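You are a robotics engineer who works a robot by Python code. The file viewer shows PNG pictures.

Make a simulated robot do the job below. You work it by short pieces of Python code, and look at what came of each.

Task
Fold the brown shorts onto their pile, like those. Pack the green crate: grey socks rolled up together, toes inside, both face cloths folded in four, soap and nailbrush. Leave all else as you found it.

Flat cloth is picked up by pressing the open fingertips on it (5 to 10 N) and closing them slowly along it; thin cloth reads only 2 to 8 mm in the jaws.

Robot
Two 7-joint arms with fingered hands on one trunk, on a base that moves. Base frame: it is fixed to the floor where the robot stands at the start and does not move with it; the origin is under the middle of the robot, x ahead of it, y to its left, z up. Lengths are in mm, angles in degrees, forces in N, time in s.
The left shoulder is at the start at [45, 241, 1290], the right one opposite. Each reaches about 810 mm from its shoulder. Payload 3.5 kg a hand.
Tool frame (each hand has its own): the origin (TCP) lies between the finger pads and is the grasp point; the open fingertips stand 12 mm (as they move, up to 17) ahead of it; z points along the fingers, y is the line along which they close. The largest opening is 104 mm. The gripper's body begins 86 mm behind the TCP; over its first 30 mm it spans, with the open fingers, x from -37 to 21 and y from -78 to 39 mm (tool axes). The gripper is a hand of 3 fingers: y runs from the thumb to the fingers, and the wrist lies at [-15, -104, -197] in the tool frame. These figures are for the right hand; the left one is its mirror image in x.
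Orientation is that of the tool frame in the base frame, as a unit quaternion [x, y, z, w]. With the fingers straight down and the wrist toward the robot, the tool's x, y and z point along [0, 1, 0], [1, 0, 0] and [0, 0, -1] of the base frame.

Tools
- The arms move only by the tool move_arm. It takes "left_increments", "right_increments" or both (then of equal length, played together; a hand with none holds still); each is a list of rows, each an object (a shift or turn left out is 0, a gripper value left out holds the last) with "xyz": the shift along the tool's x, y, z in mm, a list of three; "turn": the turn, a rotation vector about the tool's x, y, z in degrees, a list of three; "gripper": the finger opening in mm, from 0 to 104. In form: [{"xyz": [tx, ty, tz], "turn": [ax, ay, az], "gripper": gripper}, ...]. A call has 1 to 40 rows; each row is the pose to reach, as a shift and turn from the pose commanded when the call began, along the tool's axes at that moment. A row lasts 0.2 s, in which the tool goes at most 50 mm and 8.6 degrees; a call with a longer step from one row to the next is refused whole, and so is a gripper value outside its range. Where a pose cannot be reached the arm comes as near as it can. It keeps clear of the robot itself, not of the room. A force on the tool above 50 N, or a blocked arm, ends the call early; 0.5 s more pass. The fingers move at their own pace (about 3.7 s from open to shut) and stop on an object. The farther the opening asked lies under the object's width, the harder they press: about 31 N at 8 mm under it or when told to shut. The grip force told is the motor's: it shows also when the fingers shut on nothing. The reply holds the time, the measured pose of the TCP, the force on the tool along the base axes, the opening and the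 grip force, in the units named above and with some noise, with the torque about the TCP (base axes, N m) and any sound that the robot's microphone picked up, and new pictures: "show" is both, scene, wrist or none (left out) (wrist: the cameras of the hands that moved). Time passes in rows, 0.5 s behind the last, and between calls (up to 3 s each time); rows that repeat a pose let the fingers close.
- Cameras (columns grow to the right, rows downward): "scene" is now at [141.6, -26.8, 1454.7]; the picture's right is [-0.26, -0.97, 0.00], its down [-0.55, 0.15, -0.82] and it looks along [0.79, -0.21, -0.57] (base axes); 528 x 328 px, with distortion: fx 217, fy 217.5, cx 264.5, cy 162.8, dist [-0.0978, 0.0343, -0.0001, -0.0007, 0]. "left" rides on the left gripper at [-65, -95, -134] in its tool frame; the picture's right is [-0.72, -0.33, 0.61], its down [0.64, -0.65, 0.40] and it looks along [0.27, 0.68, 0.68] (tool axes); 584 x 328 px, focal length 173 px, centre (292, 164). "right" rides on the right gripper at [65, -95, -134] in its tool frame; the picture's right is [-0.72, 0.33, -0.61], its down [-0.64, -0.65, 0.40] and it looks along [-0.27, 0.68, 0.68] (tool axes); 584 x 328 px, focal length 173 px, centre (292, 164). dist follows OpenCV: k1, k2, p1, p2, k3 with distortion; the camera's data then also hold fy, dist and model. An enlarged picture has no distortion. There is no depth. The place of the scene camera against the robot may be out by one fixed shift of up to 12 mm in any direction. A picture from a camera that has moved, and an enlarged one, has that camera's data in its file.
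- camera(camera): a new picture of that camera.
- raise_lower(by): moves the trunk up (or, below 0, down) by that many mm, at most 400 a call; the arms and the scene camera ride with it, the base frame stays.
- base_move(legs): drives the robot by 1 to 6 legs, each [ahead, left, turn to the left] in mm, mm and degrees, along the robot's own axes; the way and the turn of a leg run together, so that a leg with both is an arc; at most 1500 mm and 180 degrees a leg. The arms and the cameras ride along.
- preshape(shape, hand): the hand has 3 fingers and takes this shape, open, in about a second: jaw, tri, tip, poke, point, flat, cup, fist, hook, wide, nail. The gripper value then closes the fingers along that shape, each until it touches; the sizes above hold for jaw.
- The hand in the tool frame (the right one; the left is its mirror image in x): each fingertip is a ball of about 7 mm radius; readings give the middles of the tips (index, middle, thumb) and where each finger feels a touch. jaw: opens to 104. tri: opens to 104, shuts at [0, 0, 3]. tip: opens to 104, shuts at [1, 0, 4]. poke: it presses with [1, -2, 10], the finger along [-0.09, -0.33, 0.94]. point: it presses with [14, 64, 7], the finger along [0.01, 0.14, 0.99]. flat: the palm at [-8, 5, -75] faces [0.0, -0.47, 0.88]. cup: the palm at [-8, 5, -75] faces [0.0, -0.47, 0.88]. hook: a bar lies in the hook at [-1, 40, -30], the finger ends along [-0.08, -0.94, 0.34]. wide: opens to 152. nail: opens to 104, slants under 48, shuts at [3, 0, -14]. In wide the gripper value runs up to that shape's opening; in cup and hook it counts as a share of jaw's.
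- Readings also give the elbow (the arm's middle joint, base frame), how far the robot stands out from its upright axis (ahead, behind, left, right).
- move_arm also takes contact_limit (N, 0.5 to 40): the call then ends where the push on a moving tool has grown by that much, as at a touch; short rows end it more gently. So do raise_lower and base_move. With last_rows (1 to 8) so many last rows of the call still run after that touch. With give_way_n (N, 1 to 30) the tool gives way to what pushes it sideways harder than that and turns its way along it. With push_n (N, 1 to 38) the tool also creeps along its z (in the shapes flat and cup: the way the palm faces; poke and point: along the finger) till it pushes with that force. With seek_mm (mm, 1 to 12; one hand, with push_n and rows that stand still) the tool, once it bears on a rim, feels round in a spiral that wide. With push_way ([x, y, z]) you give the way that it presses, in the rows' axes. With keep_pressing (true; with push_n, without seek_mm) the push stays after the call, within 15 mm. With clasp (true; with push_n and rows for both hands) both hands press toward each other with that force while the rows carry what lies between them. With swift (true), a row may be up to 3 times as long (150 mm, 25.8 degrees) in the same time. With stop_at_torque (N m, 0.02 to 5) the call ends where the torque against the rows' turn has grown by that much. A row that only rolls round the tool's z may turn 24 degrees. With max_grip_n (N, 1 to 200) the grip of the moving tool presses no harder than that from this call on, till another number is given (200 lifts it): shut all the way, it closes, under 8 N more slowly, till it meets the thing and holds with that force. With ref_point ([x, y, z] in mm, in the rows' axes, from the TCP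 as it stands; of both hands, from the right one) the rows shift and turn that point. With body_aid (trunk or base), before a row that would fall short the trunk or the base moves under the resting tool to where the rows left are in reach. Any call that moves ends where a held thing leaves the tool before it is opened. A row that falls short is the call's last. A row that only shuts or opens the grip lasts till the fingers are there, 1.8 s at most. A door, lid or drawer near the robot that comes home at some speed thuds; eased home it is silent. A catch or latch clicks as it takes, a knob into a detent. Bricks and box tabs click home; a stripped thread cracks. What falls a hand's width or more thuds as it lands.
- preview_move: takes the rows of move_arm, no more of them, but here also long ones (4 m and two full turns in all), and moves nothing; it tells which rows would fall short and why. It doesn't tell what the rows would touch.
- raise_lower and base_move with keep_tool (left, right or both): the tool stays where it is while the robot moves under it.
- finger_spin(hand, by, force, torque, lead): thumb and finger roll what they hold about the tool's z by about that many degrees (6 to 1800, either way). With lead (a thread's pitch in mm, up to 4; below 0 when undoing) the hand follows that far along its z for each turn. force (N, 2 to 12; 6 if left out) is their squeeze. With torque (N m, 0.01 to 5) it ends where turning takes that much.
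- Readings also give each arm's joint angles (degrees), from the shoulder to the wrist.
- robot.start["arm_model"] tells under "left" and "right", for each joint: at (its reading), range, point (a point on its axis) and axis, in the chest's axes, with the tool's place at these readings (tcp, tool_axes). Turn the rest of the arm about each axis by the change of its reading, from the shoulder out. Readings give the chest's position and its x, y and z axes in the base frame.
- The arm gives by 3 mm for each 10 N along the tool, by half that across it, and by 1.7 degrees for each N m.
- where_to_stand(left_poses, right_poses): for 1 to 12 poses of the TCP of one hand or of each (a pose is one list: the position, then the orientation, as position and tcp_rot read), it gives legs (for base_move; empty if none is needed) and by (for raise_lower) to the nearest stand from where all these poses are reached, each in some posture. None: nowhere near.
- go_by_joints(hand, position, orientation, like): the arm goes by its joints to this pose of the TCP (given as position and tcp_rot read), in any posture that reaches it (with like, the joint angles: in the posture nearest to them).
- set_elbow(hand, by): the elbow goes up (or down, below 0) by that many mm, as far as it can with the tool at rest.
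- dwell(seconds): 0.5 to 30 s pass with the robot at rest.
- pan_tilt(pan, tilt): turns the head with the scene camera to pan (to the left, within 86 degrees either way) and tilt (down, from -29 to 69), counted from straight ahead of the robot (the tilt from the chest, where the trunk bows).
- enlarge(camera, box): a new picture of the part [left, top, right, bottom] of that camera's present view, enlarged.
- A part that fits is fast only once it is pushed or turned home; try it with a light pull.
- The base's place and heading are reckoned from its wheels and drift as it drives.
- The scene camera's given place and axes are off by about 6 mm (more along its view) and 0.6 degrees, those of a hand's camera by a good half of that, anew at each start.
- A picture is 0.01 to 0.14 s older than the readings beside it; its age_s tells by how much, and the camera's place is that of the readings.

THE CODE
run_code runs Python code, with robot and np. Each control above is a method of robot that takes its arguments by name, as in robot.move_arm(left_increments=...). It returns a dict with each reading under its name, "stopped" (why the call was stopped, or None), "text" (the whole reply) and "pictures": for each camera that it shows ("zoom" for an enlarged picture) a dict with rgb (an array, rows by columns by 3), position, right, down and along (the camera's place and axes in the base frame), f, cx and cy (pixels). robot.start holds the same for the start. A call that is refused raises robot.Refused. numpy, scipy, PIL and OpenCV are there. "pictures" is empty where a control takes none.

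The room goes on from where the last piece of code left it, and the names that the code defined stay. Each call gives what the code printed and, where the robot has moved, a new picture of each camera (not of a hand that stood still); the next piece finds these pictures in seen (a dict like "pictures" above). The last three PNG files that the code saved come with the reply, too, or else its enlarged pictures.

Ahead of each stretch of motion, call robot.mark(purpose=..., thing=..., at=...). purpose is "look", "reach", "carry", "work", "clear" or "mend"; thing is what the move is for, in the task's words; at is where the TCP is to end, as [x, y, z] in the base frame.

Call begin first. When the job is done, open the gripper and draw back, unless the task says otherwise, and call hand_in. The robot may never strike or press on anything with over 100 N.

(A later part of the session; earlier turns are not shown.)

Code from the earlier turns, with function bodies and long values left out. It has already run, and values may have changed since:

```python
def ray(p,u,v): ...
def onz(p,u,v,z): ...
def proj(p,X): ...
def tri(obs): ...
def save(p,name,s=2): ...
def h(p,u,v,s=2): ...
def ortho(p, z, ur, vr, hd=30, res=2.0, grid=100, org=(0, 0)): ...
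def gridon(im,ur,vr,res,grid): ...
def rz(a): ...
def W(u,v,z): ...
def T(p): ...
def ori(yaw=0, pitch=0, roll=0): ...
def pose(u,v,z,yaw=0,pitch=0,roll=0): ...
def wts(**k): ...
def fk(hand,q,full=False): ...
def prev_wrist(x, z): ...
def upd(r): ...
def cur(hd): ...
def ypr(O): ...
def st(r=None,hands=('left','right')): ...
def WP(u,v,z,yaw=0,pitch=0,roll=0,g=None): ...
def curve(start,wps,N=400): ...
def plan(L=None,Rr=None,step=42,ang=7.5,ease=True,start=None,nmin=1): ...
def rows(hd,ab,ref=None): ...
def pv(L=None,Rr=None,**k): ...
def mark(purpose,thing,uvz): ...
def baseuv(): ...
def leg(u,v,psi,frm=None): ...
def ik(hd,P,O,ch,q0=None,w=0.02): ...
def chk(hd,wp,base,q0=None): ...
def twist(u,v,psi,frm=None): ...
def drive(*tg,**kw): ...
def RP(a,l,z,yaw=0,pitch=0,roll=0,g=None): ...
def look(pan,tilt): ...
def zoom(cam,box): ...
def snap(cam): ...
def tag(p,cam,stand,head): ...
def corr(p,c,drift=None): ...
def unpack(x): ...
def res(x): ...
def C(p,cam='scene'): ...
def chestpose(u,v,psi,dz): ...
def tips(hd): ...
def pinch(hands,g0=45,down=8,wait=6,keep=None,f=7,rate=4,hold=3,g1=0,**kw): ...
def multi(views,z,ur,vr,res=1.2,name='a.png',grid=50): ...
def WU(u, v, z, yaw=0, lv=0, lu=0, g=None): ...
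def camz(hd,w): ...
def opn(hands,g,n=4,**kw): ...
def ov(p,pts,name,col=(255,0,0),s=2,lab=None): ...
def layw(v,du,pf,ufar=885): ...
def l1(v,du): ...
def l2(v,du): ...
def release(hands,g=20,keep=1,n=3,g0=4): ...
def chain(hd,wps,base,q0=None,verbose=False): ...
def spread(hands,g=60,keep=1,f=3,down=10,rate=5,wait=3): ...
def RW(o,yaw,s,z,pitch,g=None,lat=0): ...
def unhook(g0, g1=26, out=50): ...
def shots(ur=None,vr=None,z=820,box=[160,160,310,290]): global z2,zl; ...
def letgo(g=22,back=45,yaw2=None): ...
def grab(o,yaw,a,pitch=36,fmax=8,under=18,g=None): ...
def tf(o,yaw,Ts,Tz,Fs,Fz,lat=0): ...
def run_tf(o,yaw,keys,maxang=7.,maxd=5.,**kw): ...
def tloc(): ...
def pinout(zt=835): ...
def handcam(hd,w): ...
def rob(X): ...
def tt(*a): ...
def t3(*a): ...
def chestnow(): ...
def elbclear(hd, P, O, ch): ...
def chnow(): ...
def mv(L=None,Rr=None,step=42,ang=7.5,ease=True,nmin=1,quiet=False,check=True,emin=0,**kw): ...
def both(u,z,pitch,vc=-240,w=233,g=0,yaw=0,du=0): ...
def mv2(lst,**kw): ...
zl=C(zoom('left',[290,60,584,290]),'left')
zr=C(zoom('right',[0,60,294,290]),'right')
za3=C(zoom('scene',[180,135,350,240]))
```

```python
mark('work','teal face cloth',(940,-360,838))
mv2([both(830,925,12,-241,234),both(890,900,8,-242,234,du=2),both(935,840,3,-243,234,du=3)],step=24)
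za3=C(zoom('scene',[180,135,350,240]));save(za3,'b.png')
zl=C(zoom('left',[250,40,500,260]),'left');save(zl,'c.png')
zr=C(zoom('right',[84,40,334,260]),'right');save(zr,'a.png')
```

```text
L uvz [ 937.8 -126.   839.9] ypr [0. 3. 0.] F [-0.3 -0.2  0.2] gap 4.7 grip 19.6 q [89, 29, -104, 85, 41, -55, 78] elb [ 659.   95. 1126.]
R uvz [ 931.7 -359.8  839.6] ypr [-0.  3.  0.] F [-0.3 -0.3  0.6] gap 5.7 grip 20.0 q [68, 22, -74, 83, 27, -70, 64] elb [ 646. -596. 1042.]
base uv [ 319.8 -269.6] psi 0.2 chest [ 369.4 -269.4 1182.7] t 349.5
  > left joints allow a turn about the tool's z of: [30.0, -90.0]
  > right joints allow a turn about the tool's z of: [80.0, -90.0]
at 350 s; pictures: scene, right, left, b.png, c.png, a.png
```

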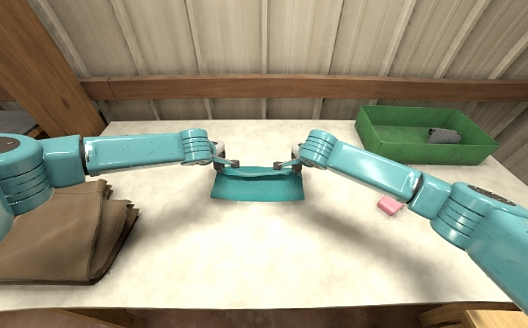

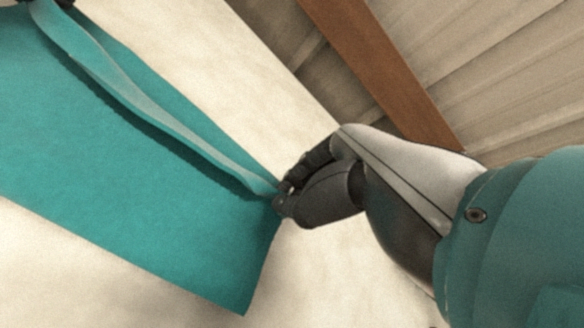

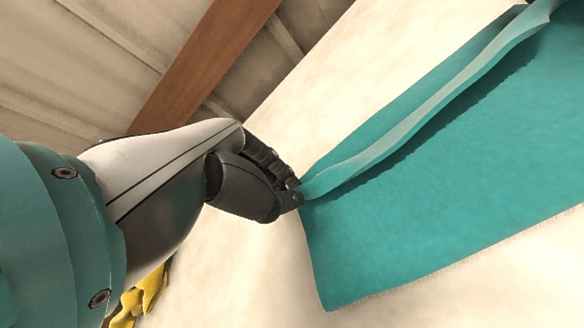

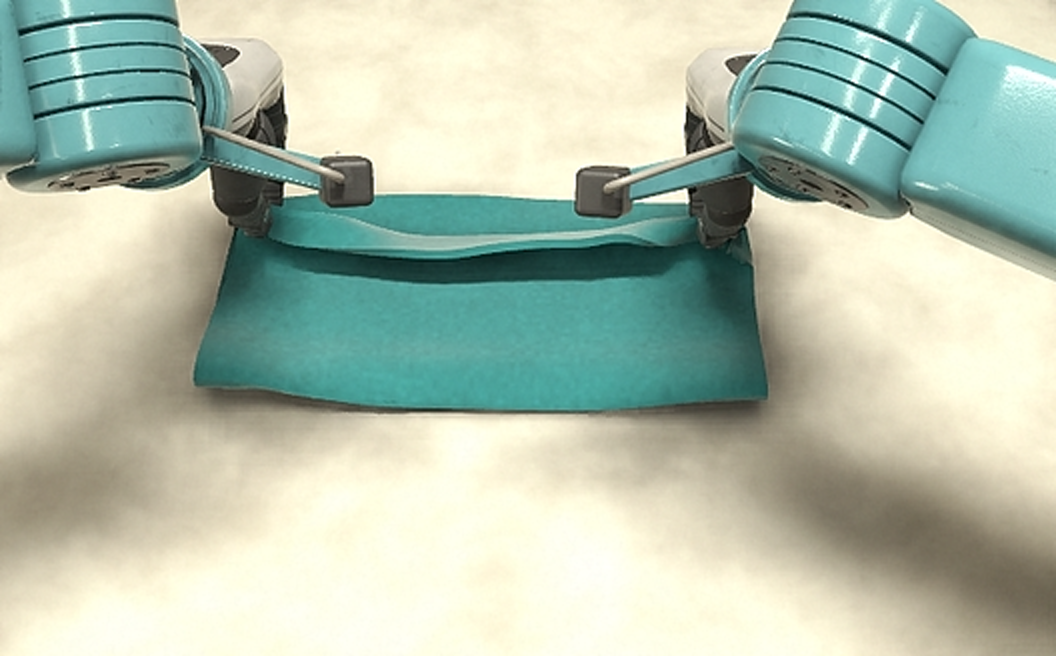

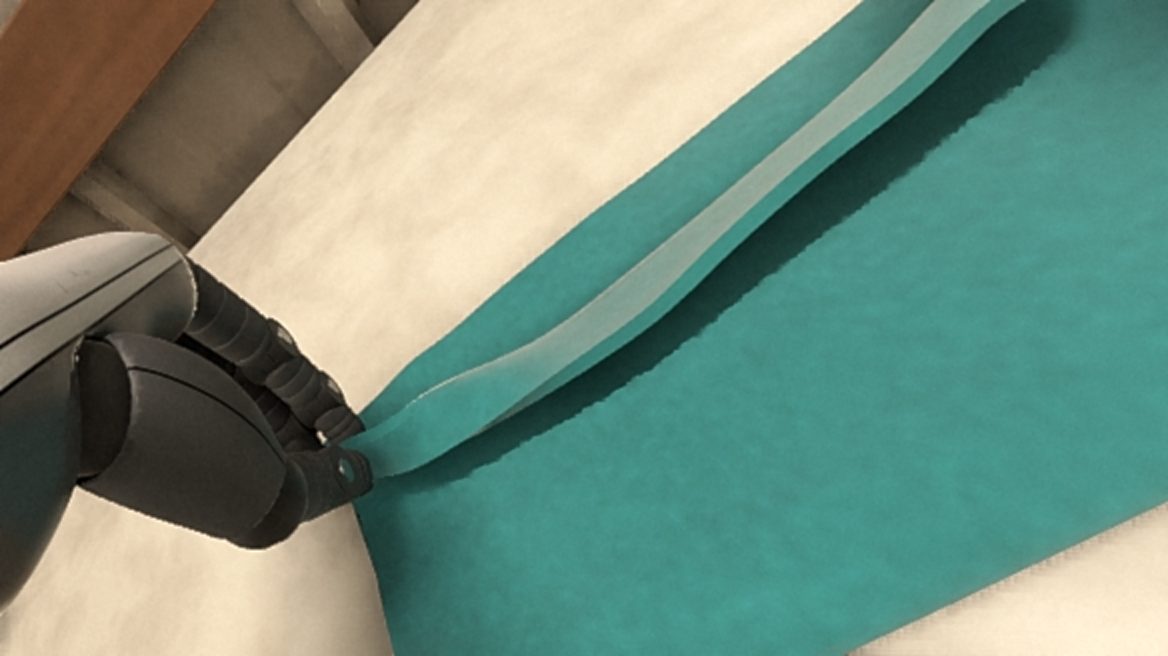

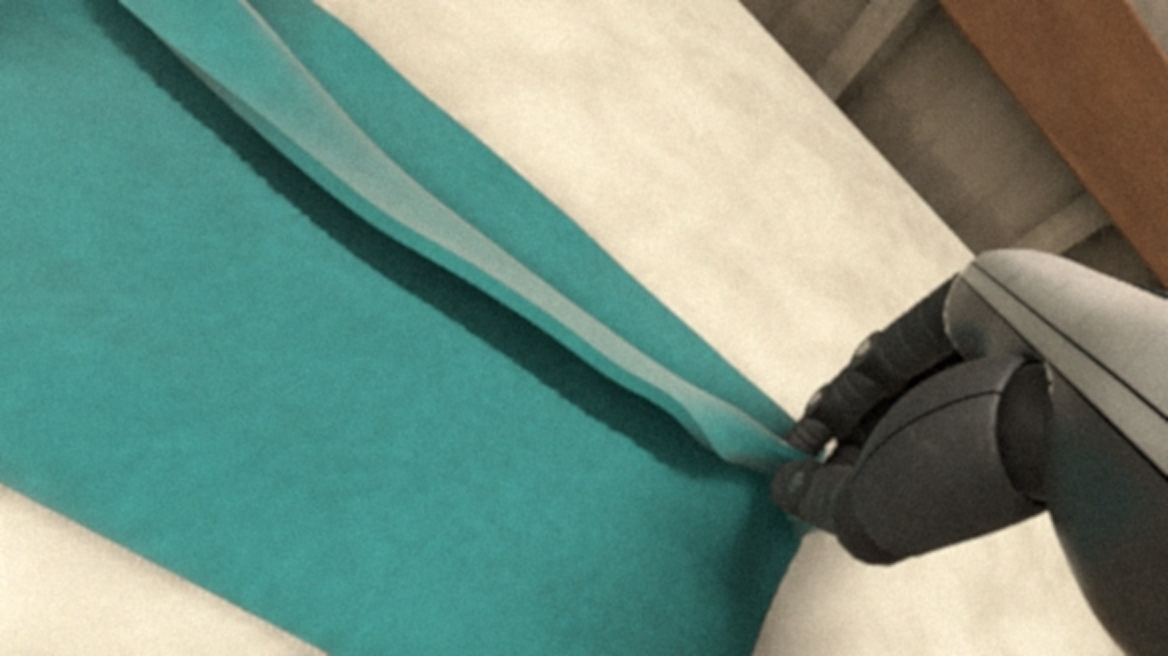

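```python
for nm,px,z in [('foldL',(195,384),815),('foldM',(480,411),809),('foldR',(768,399),815),('farM',(480,195),805),('farL',(300,199),805),('farR',(660,204),805)]:
    print(nm,T(onz(*h(za3,*px),z)))
pl_=C(seen['left'],'left');pr_=C(seen['right'],'right')
print(t3(h(za3,195,384),(pl_,327,311)),t3(h(za3,768,399),(pr_,245,316)))
multi([za3,pl_,pr_],806,(800,1020),(-400,-80),res=.68,grid=20)
```

```text
foldL [ 845.4 -107.   815. ]
foldM [ 834.4 -243.2  809. ]
foldR [ 837.4 -379.7  815. ]
farM [ 980.4 -239.8  805. ]
farL [ 977.  -140.3  805. ]
farR [ 973.9 -339.4  805. ]
(array([ 851.1, -102.8,  809.9]), [2.9, 2.9]) (array([ 842.2, -381.6,  808.6]), [0.5, 0.5])
at 350 s; pictures: a.png
```

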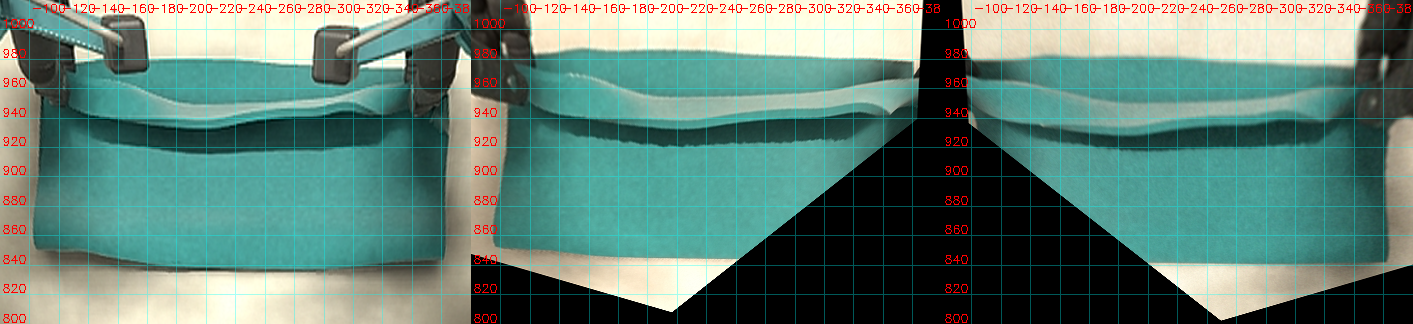

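```python
mark('work','teal face cloth',(966,-361,819))
ab=[both(942,836,2,-243,236,du=3),both(949,828,0,-243,236,du=3),both(952,820,-2,-243,236,du=3),both(952,819,-2,-243,236,du=3)]
ab+=[both(952+(g-6)/2,819,-2,-243,236,g=g,du=3) for g in (12,18,24,30,36,36)]
r=upd(robot.move_arm(left_increments=rows('left',[a for a,b in ab]),right_increments=rows('right',[b for a,b in ab])));st(r)
za3=C(zoom('scene',[180,135,350,240]));save(za3,'b.png')
zl=C(zoom('left',[250,40,500,260]),'left');save(zl,'c.png')
zr=C(zoom('right',[84,40,334,260]),'right');save(zr,'a.png')
```

```text
L uvz [ 969.4 -125.1  819.1] ypr [-0. -2.  0.] F [-1.3  0.4  0.4] gap 39.0 grip 0.1 q [87, 22, -102, 66, 54, -50, 63] elb [ 671.   58. 1115.]
R uvz [ 964.3 -361.5  819.1] ypr [ 0. -2. -0.] F [-0.3 -0.3  0.6] gap 38.2 grip 0.8 q [71, 15, -74, 65, 35, -64, 54] elb [ 659. -562. 1051.]
base uv [ 319.8 -269.6] psi 0.2 chest [ 369.3 -269.3 1182.8] t 352.1
  > left joints allow a turn about the tool's z of: [30.0, -60.0]
  > right joints allow a turn about the tool's z of: [50.0, -60.0]
at 352 s; pictures: scene, right, left, b.png, c.png, a.png
```

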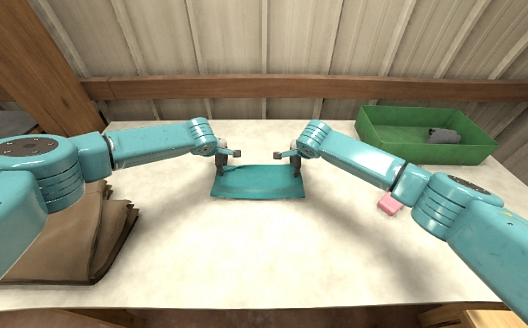

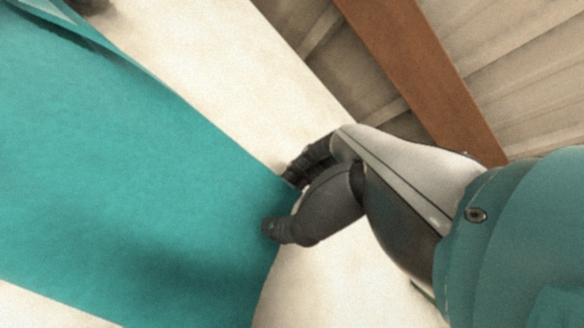

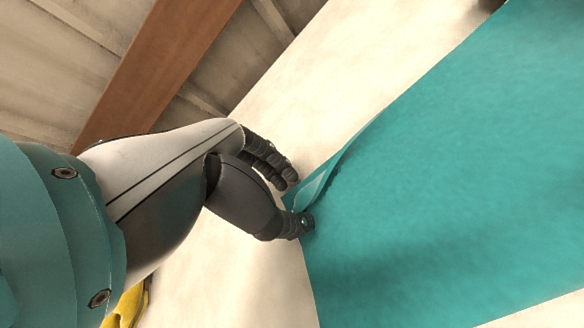

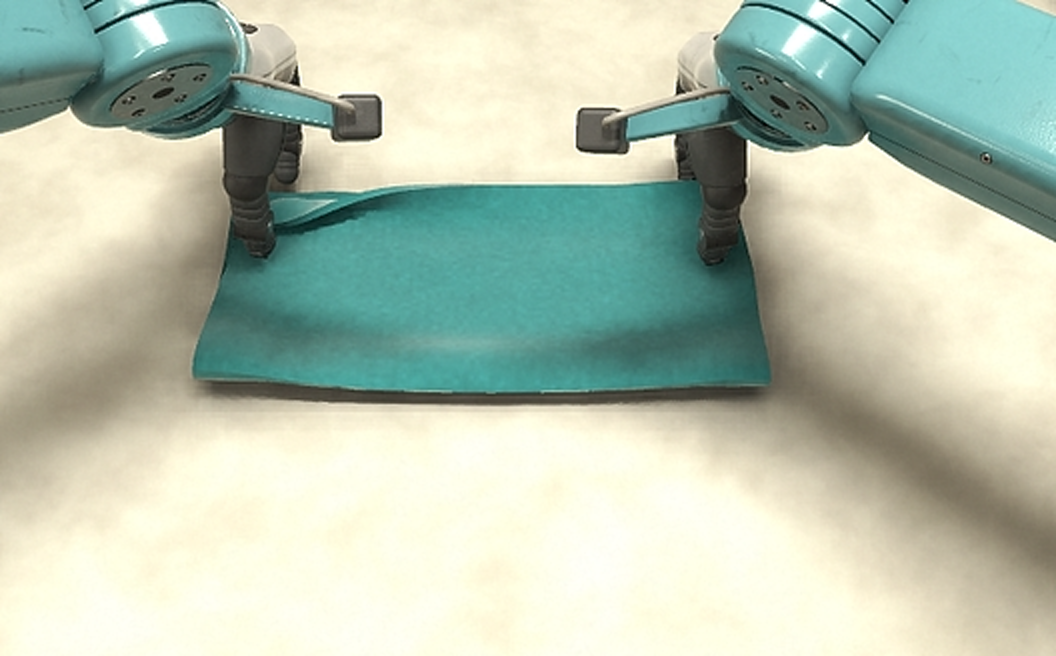

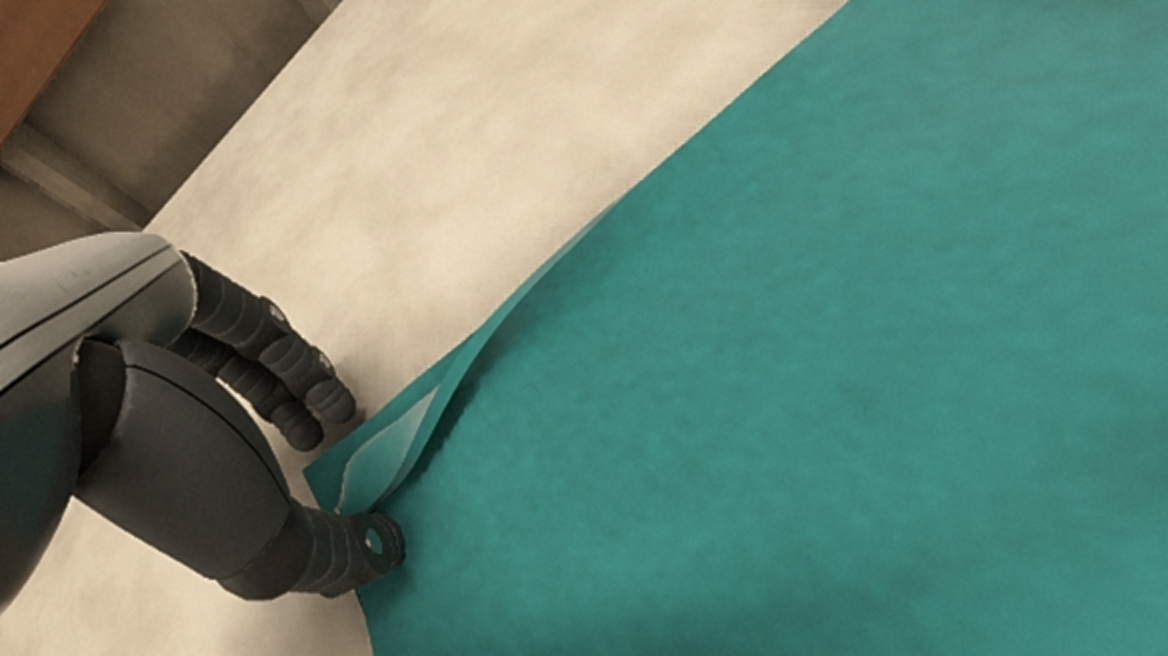

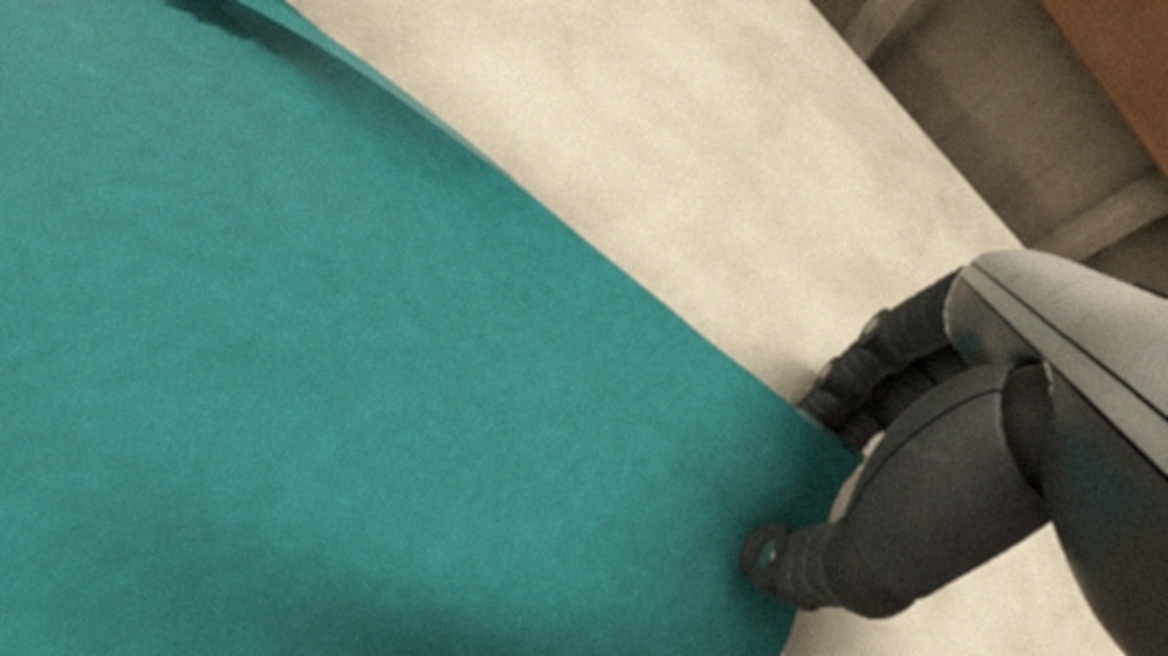

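```python
mark('clear','teal face cloth',(940,-390,900))
mv(L=[WP(975,-125,826,0,0,0,39),WP(996,-125,836,0,4,0,39),WP(990,-115,870,0,8,0,39),WP(900,-40,950,-5,8,0,39)],
   Rr=[WP(972,-361,823,0,0,0,39),WP(990,-361,834,2,4,0,45),WP(985,-370,868,12,8,0,58),WP(900,-370,935,45,5,0,58)],step=30)
za3=C(zoom('scene',[180,135,350,240]));save(za3,'b.png')
pl_=C(snap('left'),'left');pr_=C(snap('right'),'right')
multi([za3,pl_,pr_],808,(800,1020),(-400,-80),res=.68,grid=20)
```

```text
L uvz [899.9 -40.6 949.7] ypr [-5.  8.  0.] F [-0.7 -0.3 -0.1] gap 39.0 grip 0.0 q [101, 53, -103, 109, 46, -55, 68] elb [ 592.  195. 1183.]
R uvz [ 900.2 -369.8  936. ] ypr [45.  5.  0.] F [-0.3 -1.   0.3] gap 57.2 grip 0.1 q [79, 37, -73, 93, 68, -55, 10] elb [ 635. -669. 1103.]
base uv [ 319.8 -269.6] psi 0.2 chest [ 369.6 -269.4 1182.3] t 354.6
  > left joints allow a turn about the tool's z of: [30.0, -140.0]
  > right joints allow a turn about the tool's z of: [160.0, -80.0]
at 355 s; pictures: scene, right, left, b.png, a.png
```

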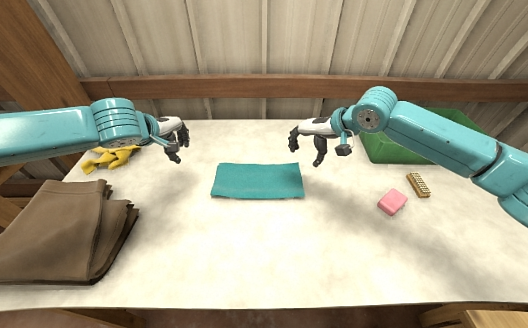

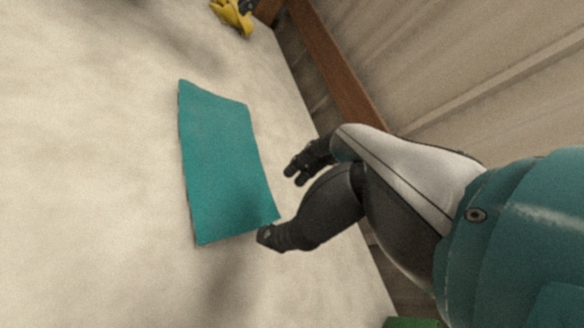

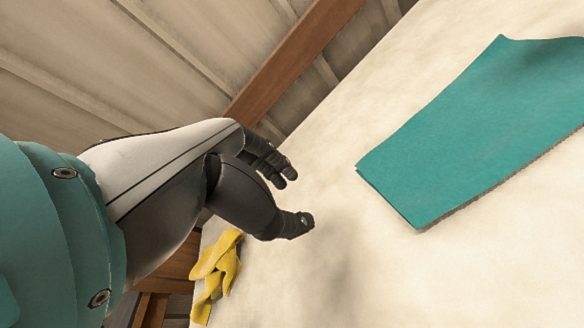

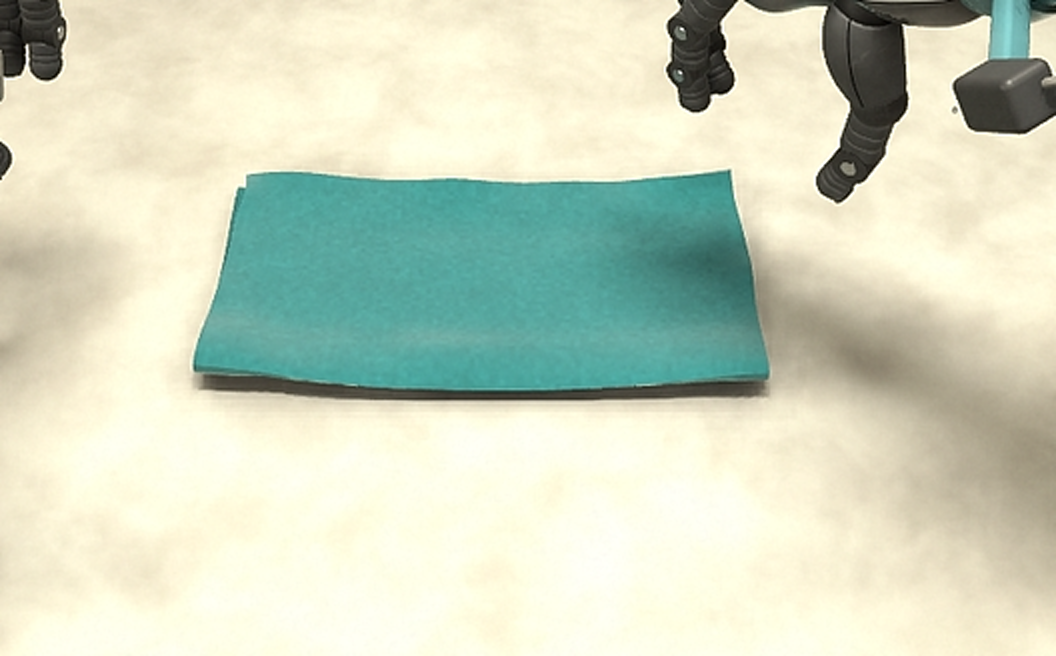

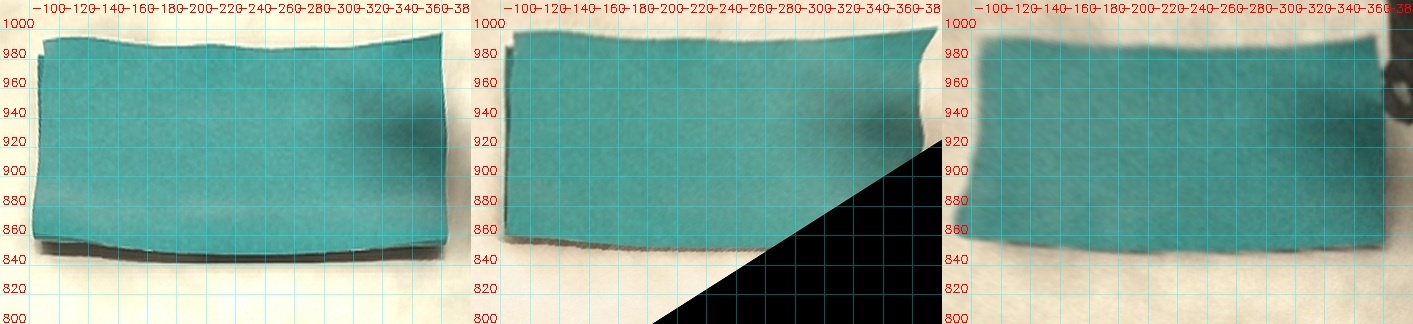

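```python
for lu in (4,8,12):
    w=WU(918,-243,812,89,0,lu,58)
    print(lu,end=' ');pv(Rr=[WU(915,-250,870,85,0,lu,58),w]);print('  elb',round(elbclear('right',w[0],w[1],chnow())))
for base in [(315,-460,20,-200),(315,-460,10,-200),(315,-460,20,-160),(315,-460,0,-200)]:
    print(base)
    ws=[WP(1195,-780,945,-10,25),WP(1140,-765,890,-8,18),WP(1075,-750,838,-5,10)]
    print(chain('right',ws,base),[round(elbclear('right',w[0],w[1],chestpose(*base))) for w in ws])
```

```text
4 8 rows: every row is in reach
  elb 172
8 8 rows: every row is in reach
  elb 157
12 9 rows: every row is in reach
  elb 146
(315, -460, 20, -200)
[(0, 1003), (0, 978), (0, 972)] [102, 63, 22]
(315, -460, 10, -200)
[(0, 1030), (0, 982), (0, 954)] [123, 90, 41]
(315, -460, 20, -160)
[(0, 1034), (0, 1007), (0, 997)] [119, 96, 54]
(315, -460, 0, -200)
[(17, 1078), (13, 1082), (41, 1070)] [150, 132, 72]
at 355 s; pictures: scene
```

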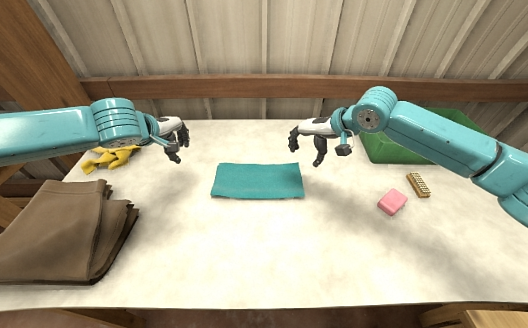

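```python
mark('reach','teal face cloth',(917,-243,814))
mv(Rr=[WU(910,-270,880,80,0,5,58),WU(916,-243,828,89,0,5,58)])
r=pinch(['right'],g0=58,down=11,wait=4,f=7,max_grip_n=22)
print(tips('right'))
za3=C(zoom('scene',[180,115,350,230]));save(za3,'b.png')
zl=C(zoom('left',[330,20,584,260]),'left');save(zl,'c.png')
```

```text
R uvz [ 915.8 -242.5  827.2] ypr [89.  0. -5.] F [-0.6  0.4  0.4] gap 57.2 grip 0.1 q [76, 0, -70, 37, 93, -60, -66] elb [ 673. -483. 1072.]
base uv [ 319.8 -269.6] psi 0.2 chest [ 369.5 -269.2 1182.3] t 356.6
  > right joints allow a turn about the tool's z of: [140.0, 0.0]
R uvz [ 916.7 -241.6  816.1] ypr [89.  0. -5.] F [-1.8 -0.3  7.9] gap 11.7 grip 22.3 q [75, -2, -70, 33, 93, -59, -69] elb [ 670. -473. 1070.]
base uv [ 319.8 -269.6] psi 0.2 chest [ 368.8 -269.4 1182.4] t 362.8
  > right joints allow a turn about the tool's z of: [140.0, 0.0]
[[ 912.  -229.9  813.2]
 [ 928.1 -227.5  814.3]
 [ 916.5 -250.2  814.1]]
at 363 s; pictures: scene, right, b.png, c.png
```

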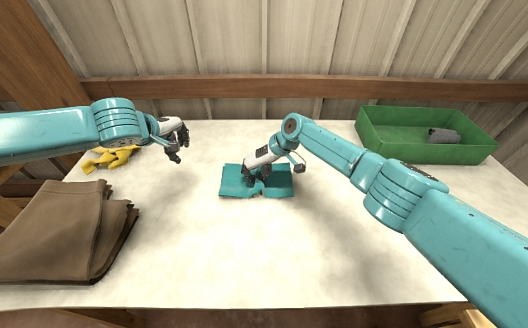

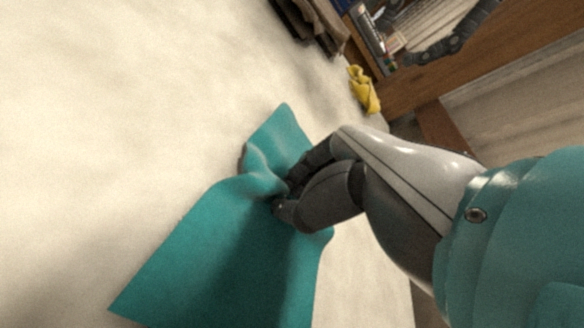

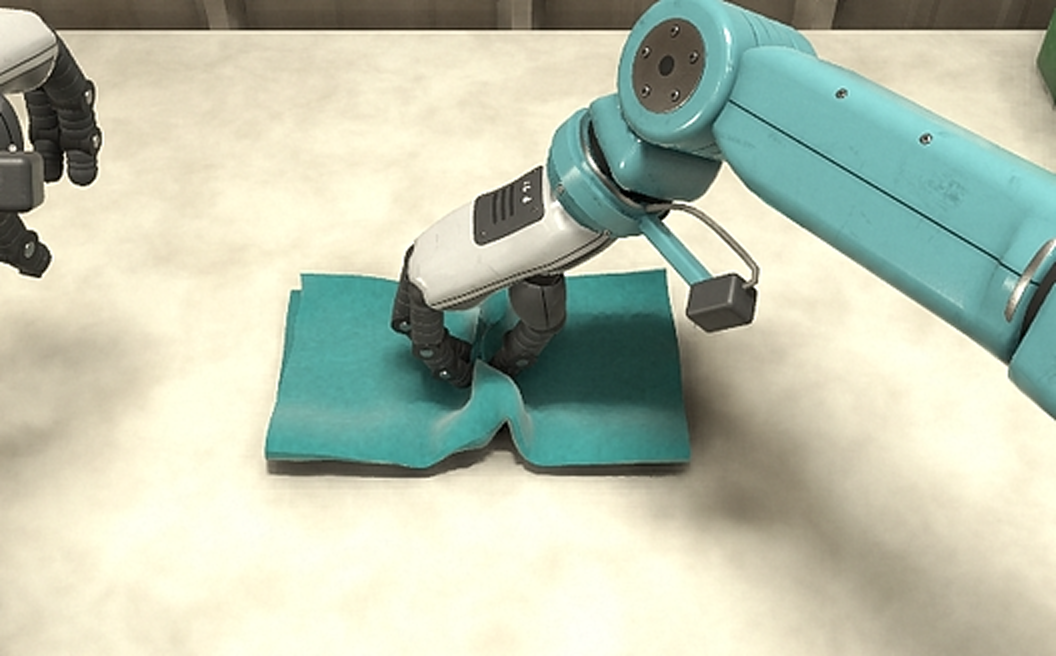

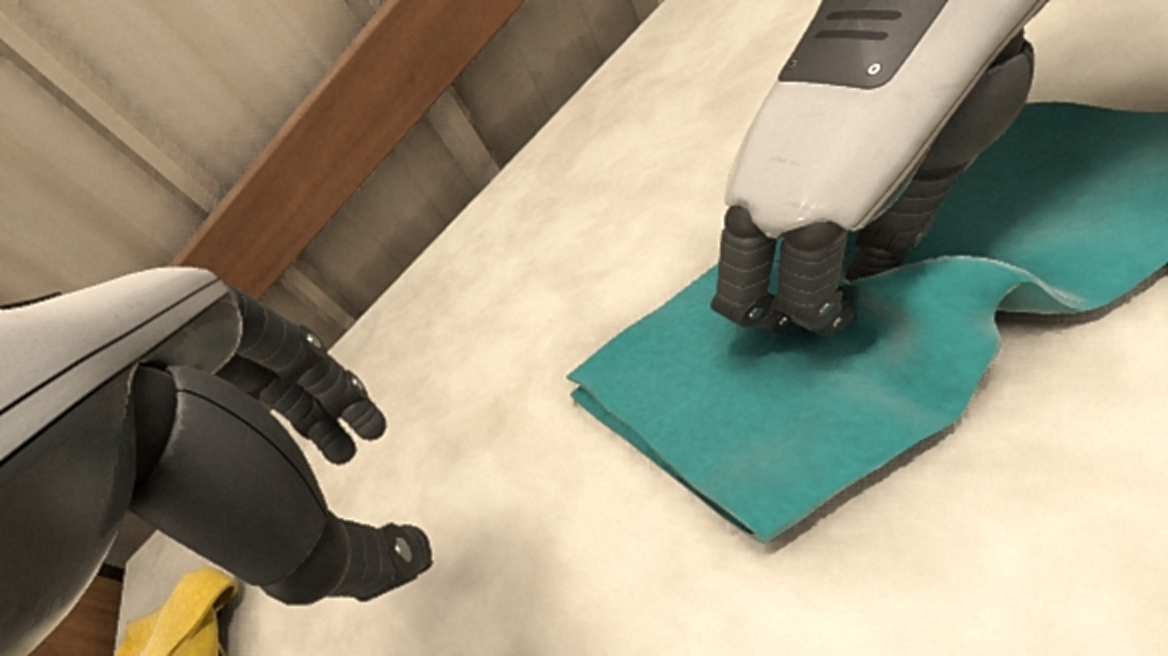

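```python
mark('work','teal face cloth',(890,-290,985))
mv(Rr=[WU(912,-243,900,89,0,3,0),WU(890,-290,985,75,0,0,0)],step=32)
za3=C(zoom('scene',[210,90,360,230]));save(za3,'b.png')
zl=C(zoom('left',[400,0,584,180]),'left');save(zl,'c.png')
```

```text
R uvz [ 890.8 -291.   982.8] ypr [75. -0.  0.] F [-0.1  0.  -0.3] gap 8.8 grip 21.7 q [87, 19, -69, 72, 90, -70, -27] elb [ 680. -583. 1129.]
base uv [ 319.8 -269.6] psi 0.2 chest [ 369.5 -269.4 1182.4] t 364.9
  > right joints allow a turn about the tool's z of: [160.0, -40.0]
at 365 s; pictures: scene, right, b.png, c.png
```

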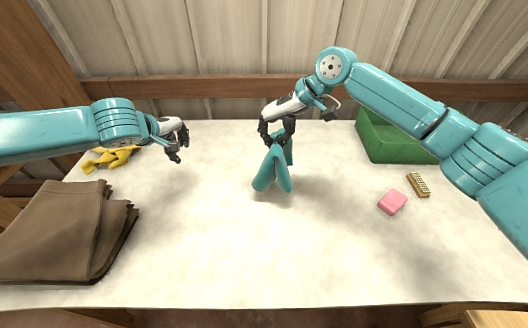

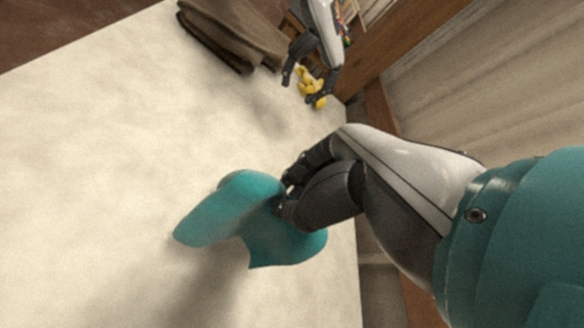

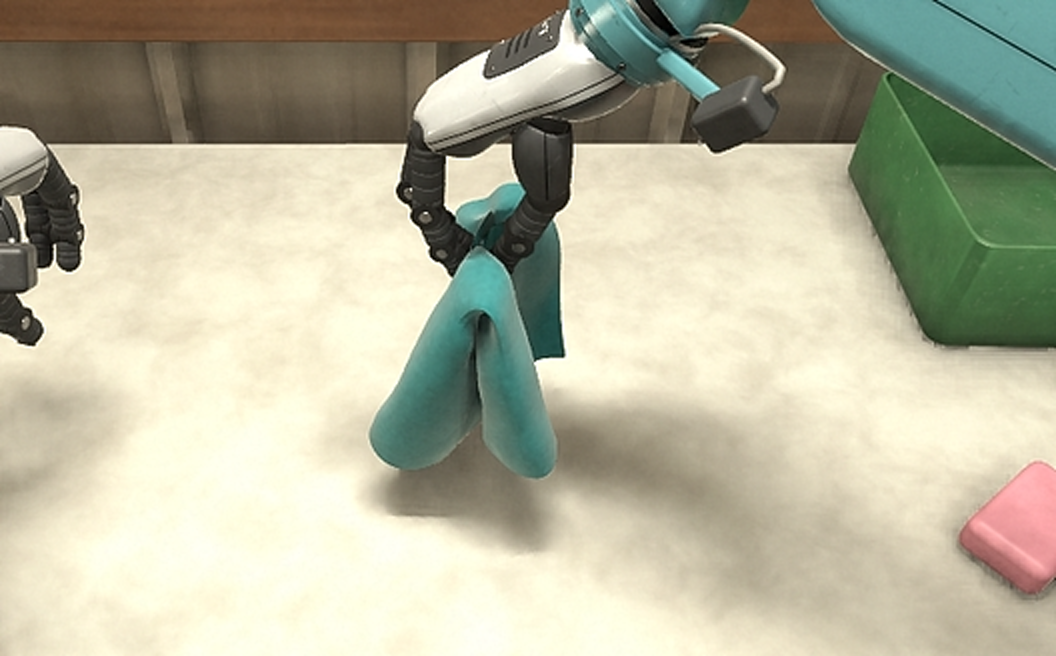

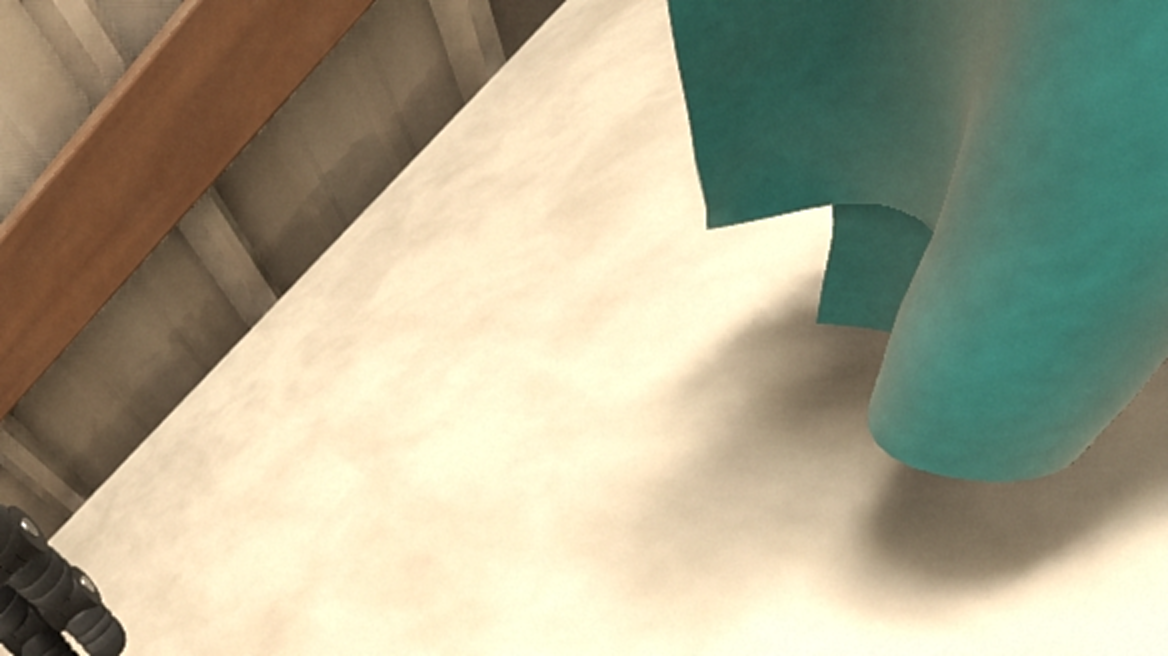

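```python
mark('work','teal face cloth',(820,-200,828))
o=(772,-472);yw=80
path=[WP(830,-400,985,78,0,0,0),RW(o,yw,0,955,0,0),RW(o,yw,60,922,-6,0),RW(o,yw,140,895,-14,0),RW(o,yw,220,858,-22,0),RW(o,yw,276,828,-28,0)]
pv(Rr=path,step=30)
mv(Rr=path,step=30)
za3=C(zoom('scene',[190,140,370,260]));save(za3,'b.png')
zr=C(zoom('right',[60,130,380,328]),'right');save(zr,'c.png')
```

```text
19 rows: every row is in reach
R uvz [ 820.3 -199.7  827.9] ypr [ 80. -28.  -0.] F [-0.1  2.  -0.3] gap 8.6 grip 21.8 q [79, -11, -83, 46, 73, -76, -23] elb [ 665. -422. 1087.]
base uv [ 319.8 -269.6] psi 0.2 chest [ 369.6 -269.5 1182.2] t 369.9
  > right joints allow a turn about the tool's z of: [80.0, -10.0]
at 370 s; pictures: scene, right, b.png, c.png
```

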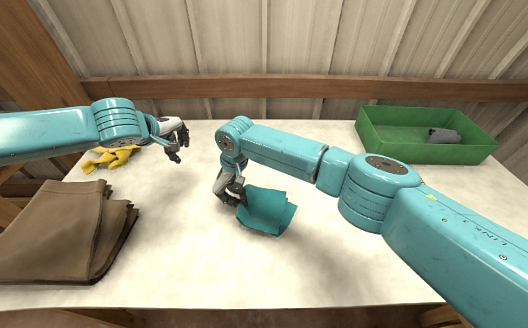

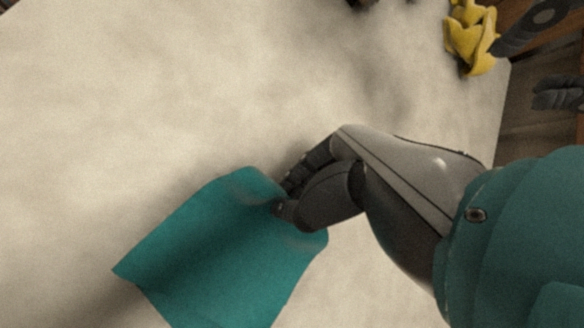

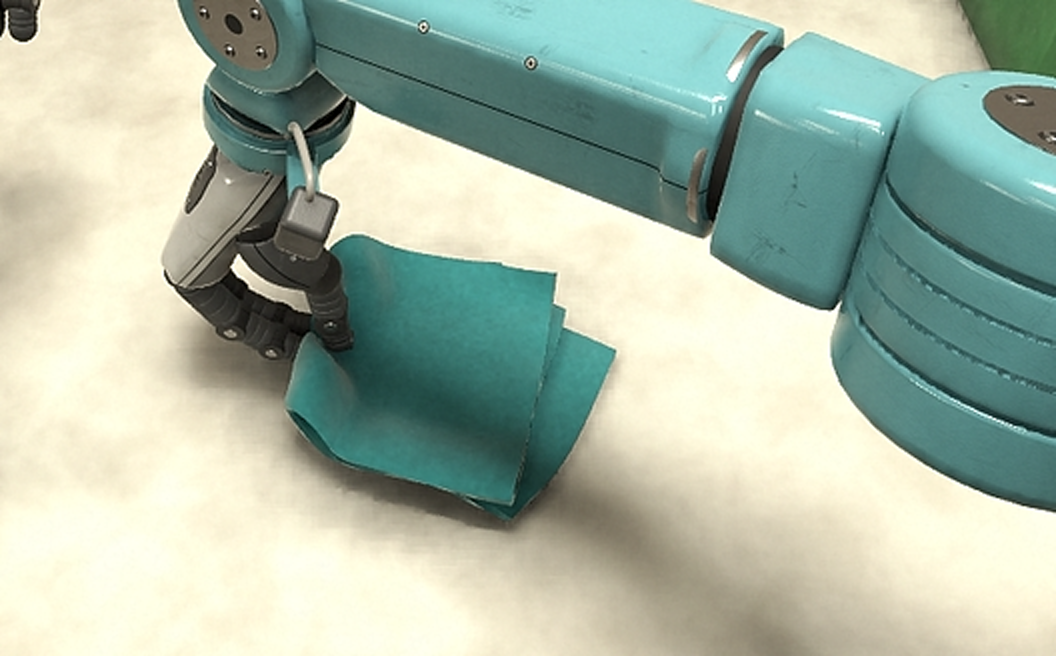

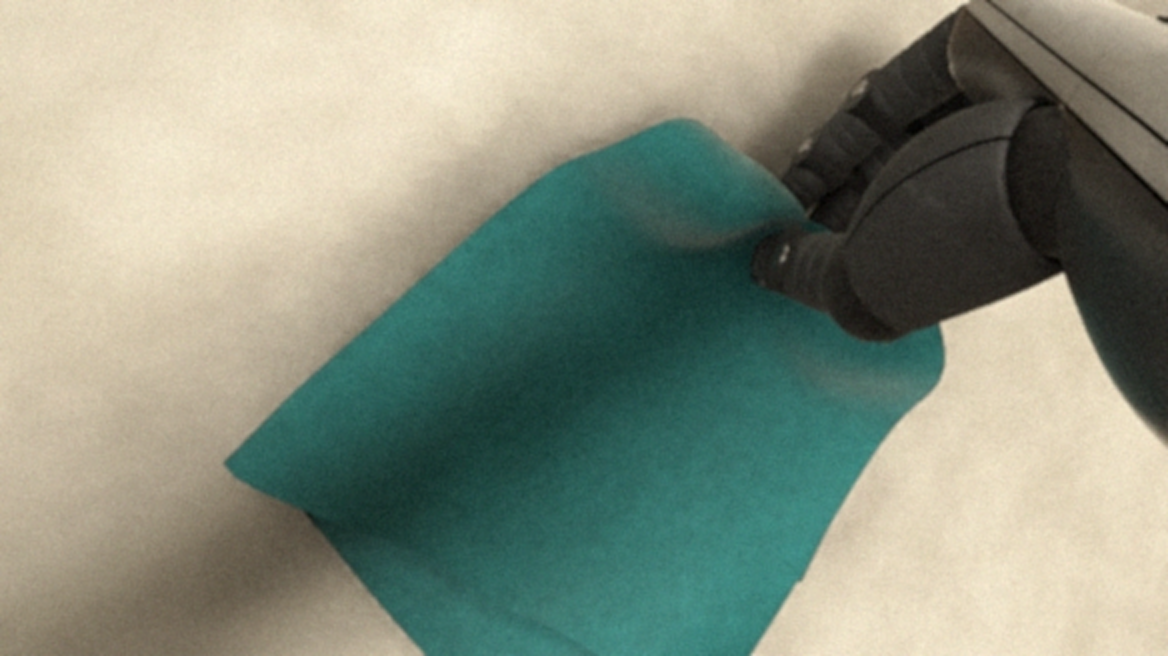

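```python
for nm,px,z in [('top far',(556,273),818),('2nd far',(565,308),812),('bot far',(616,350),804),('top near',(513,503),828),('bot near',(512,519),810),('fold near',(288,408),835),('fold far',(352,236),835)]:
    print(nm,T(onz(*h(za3,*px),z)))
zs=C(zoom('scene',[225,170,315,245]));save(zs,'b.png')
zl=C(snap('left'),'left');print(proj(zl,np.array([W(810,-270,815)])));save(zl,'c.png')
multi([zs],815,(700,940),(-400,-140),res=.45,grid=20)
```

```text
top far [ 866.2 -328.9  818. ]
2nd far [ 846.8 -332.9  812. ]
bot far [ 825.  -359.5  804. ]
top near [ 725.2 -297.9  828. ]
bot near [ 726.  -298.4  810. ]
fold near [ 770.7 -189.7  835. ]
fold far [ 878.5 -215.2  835. ]
[[657.5 148.9]]
at 370 s; pictures: b.png, c.png, a.png
```

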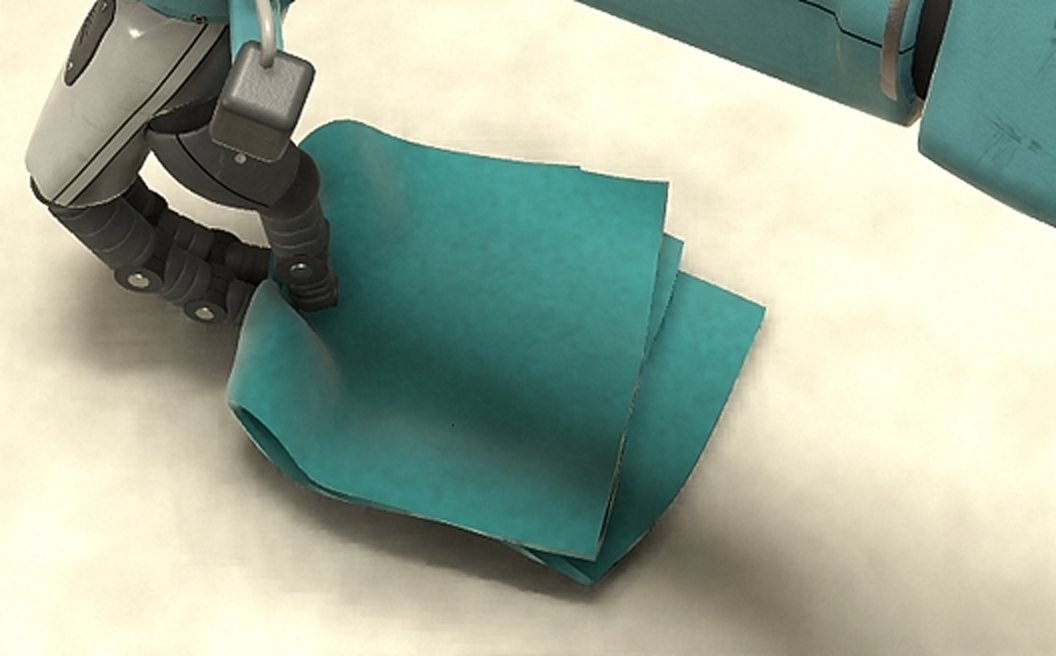

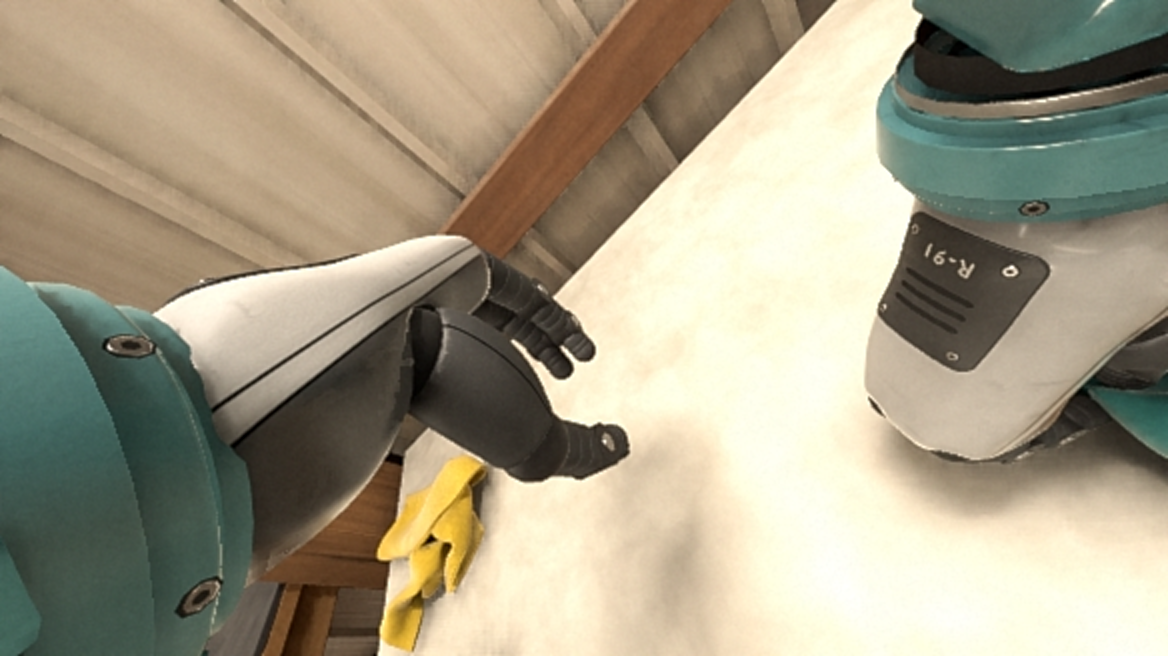

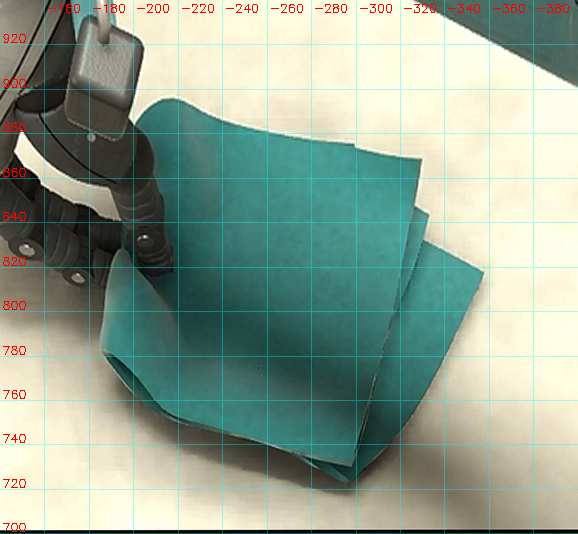

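```python
print(tips('right'))
mark('clear','teal face cloth',(800,-330,910))
o=(820.3,-199.7);yw=80
ab=[RW(o,yw,s,z,pt,g) for s,z,pt,g in [(2,828,-24,16),(6,827,-20,22),(9,826,-16,28),(13,826,-12,34),(16,826,-10,40),(19,826,-8,46),(19,826,-8,46)]]
r=upd(robot.move_arm(right_increments=rows('right',ab)));print(tips('right'))
mv(Rr=[RW(o,yw,24,850,-5,46),RW(o,yw,0,900,0,46),RW(o,yw,-150,935,3,40)],step=36)
zs=C(zoom('scene',[215,165,315,245]));save(zs,'b.png')
zr=C(zoom('right',[120,90,400,300]),'right');save(zr,'c.png')
multi([zs,zr],815,(700,940),(-400,-140),res=.45,grid=20)
```

```text
[[ 818.  -191.4  820.7]
 [ 833.2 -193.1  820.5]
 [ 818.3 -209.6  829.7]]
[[ 822.6 -151.3  816.9]
 [ 838.6 -154.9  818.2]
 [ 818.2 -210.1  827.1]]
R uvz [ 794.5 -347.4  935.5] ypr [80.  3. -0.] F [-0.5  0.2  0.2] gap 39.5 grip 0.1 q [74, 40, -67, 103, 88, -63, -24] elb [ 621. -682. 1086.]
base uv [ 319.8 -269.6] psi 0.2 chest [ 369.4 -269.3 1182.7] t 373.8
  > right joints allow a turn about the tool's z of: [170.0, -150.0]
at 374 s; pictures: scene, right, b.png, c.png, a.png
```

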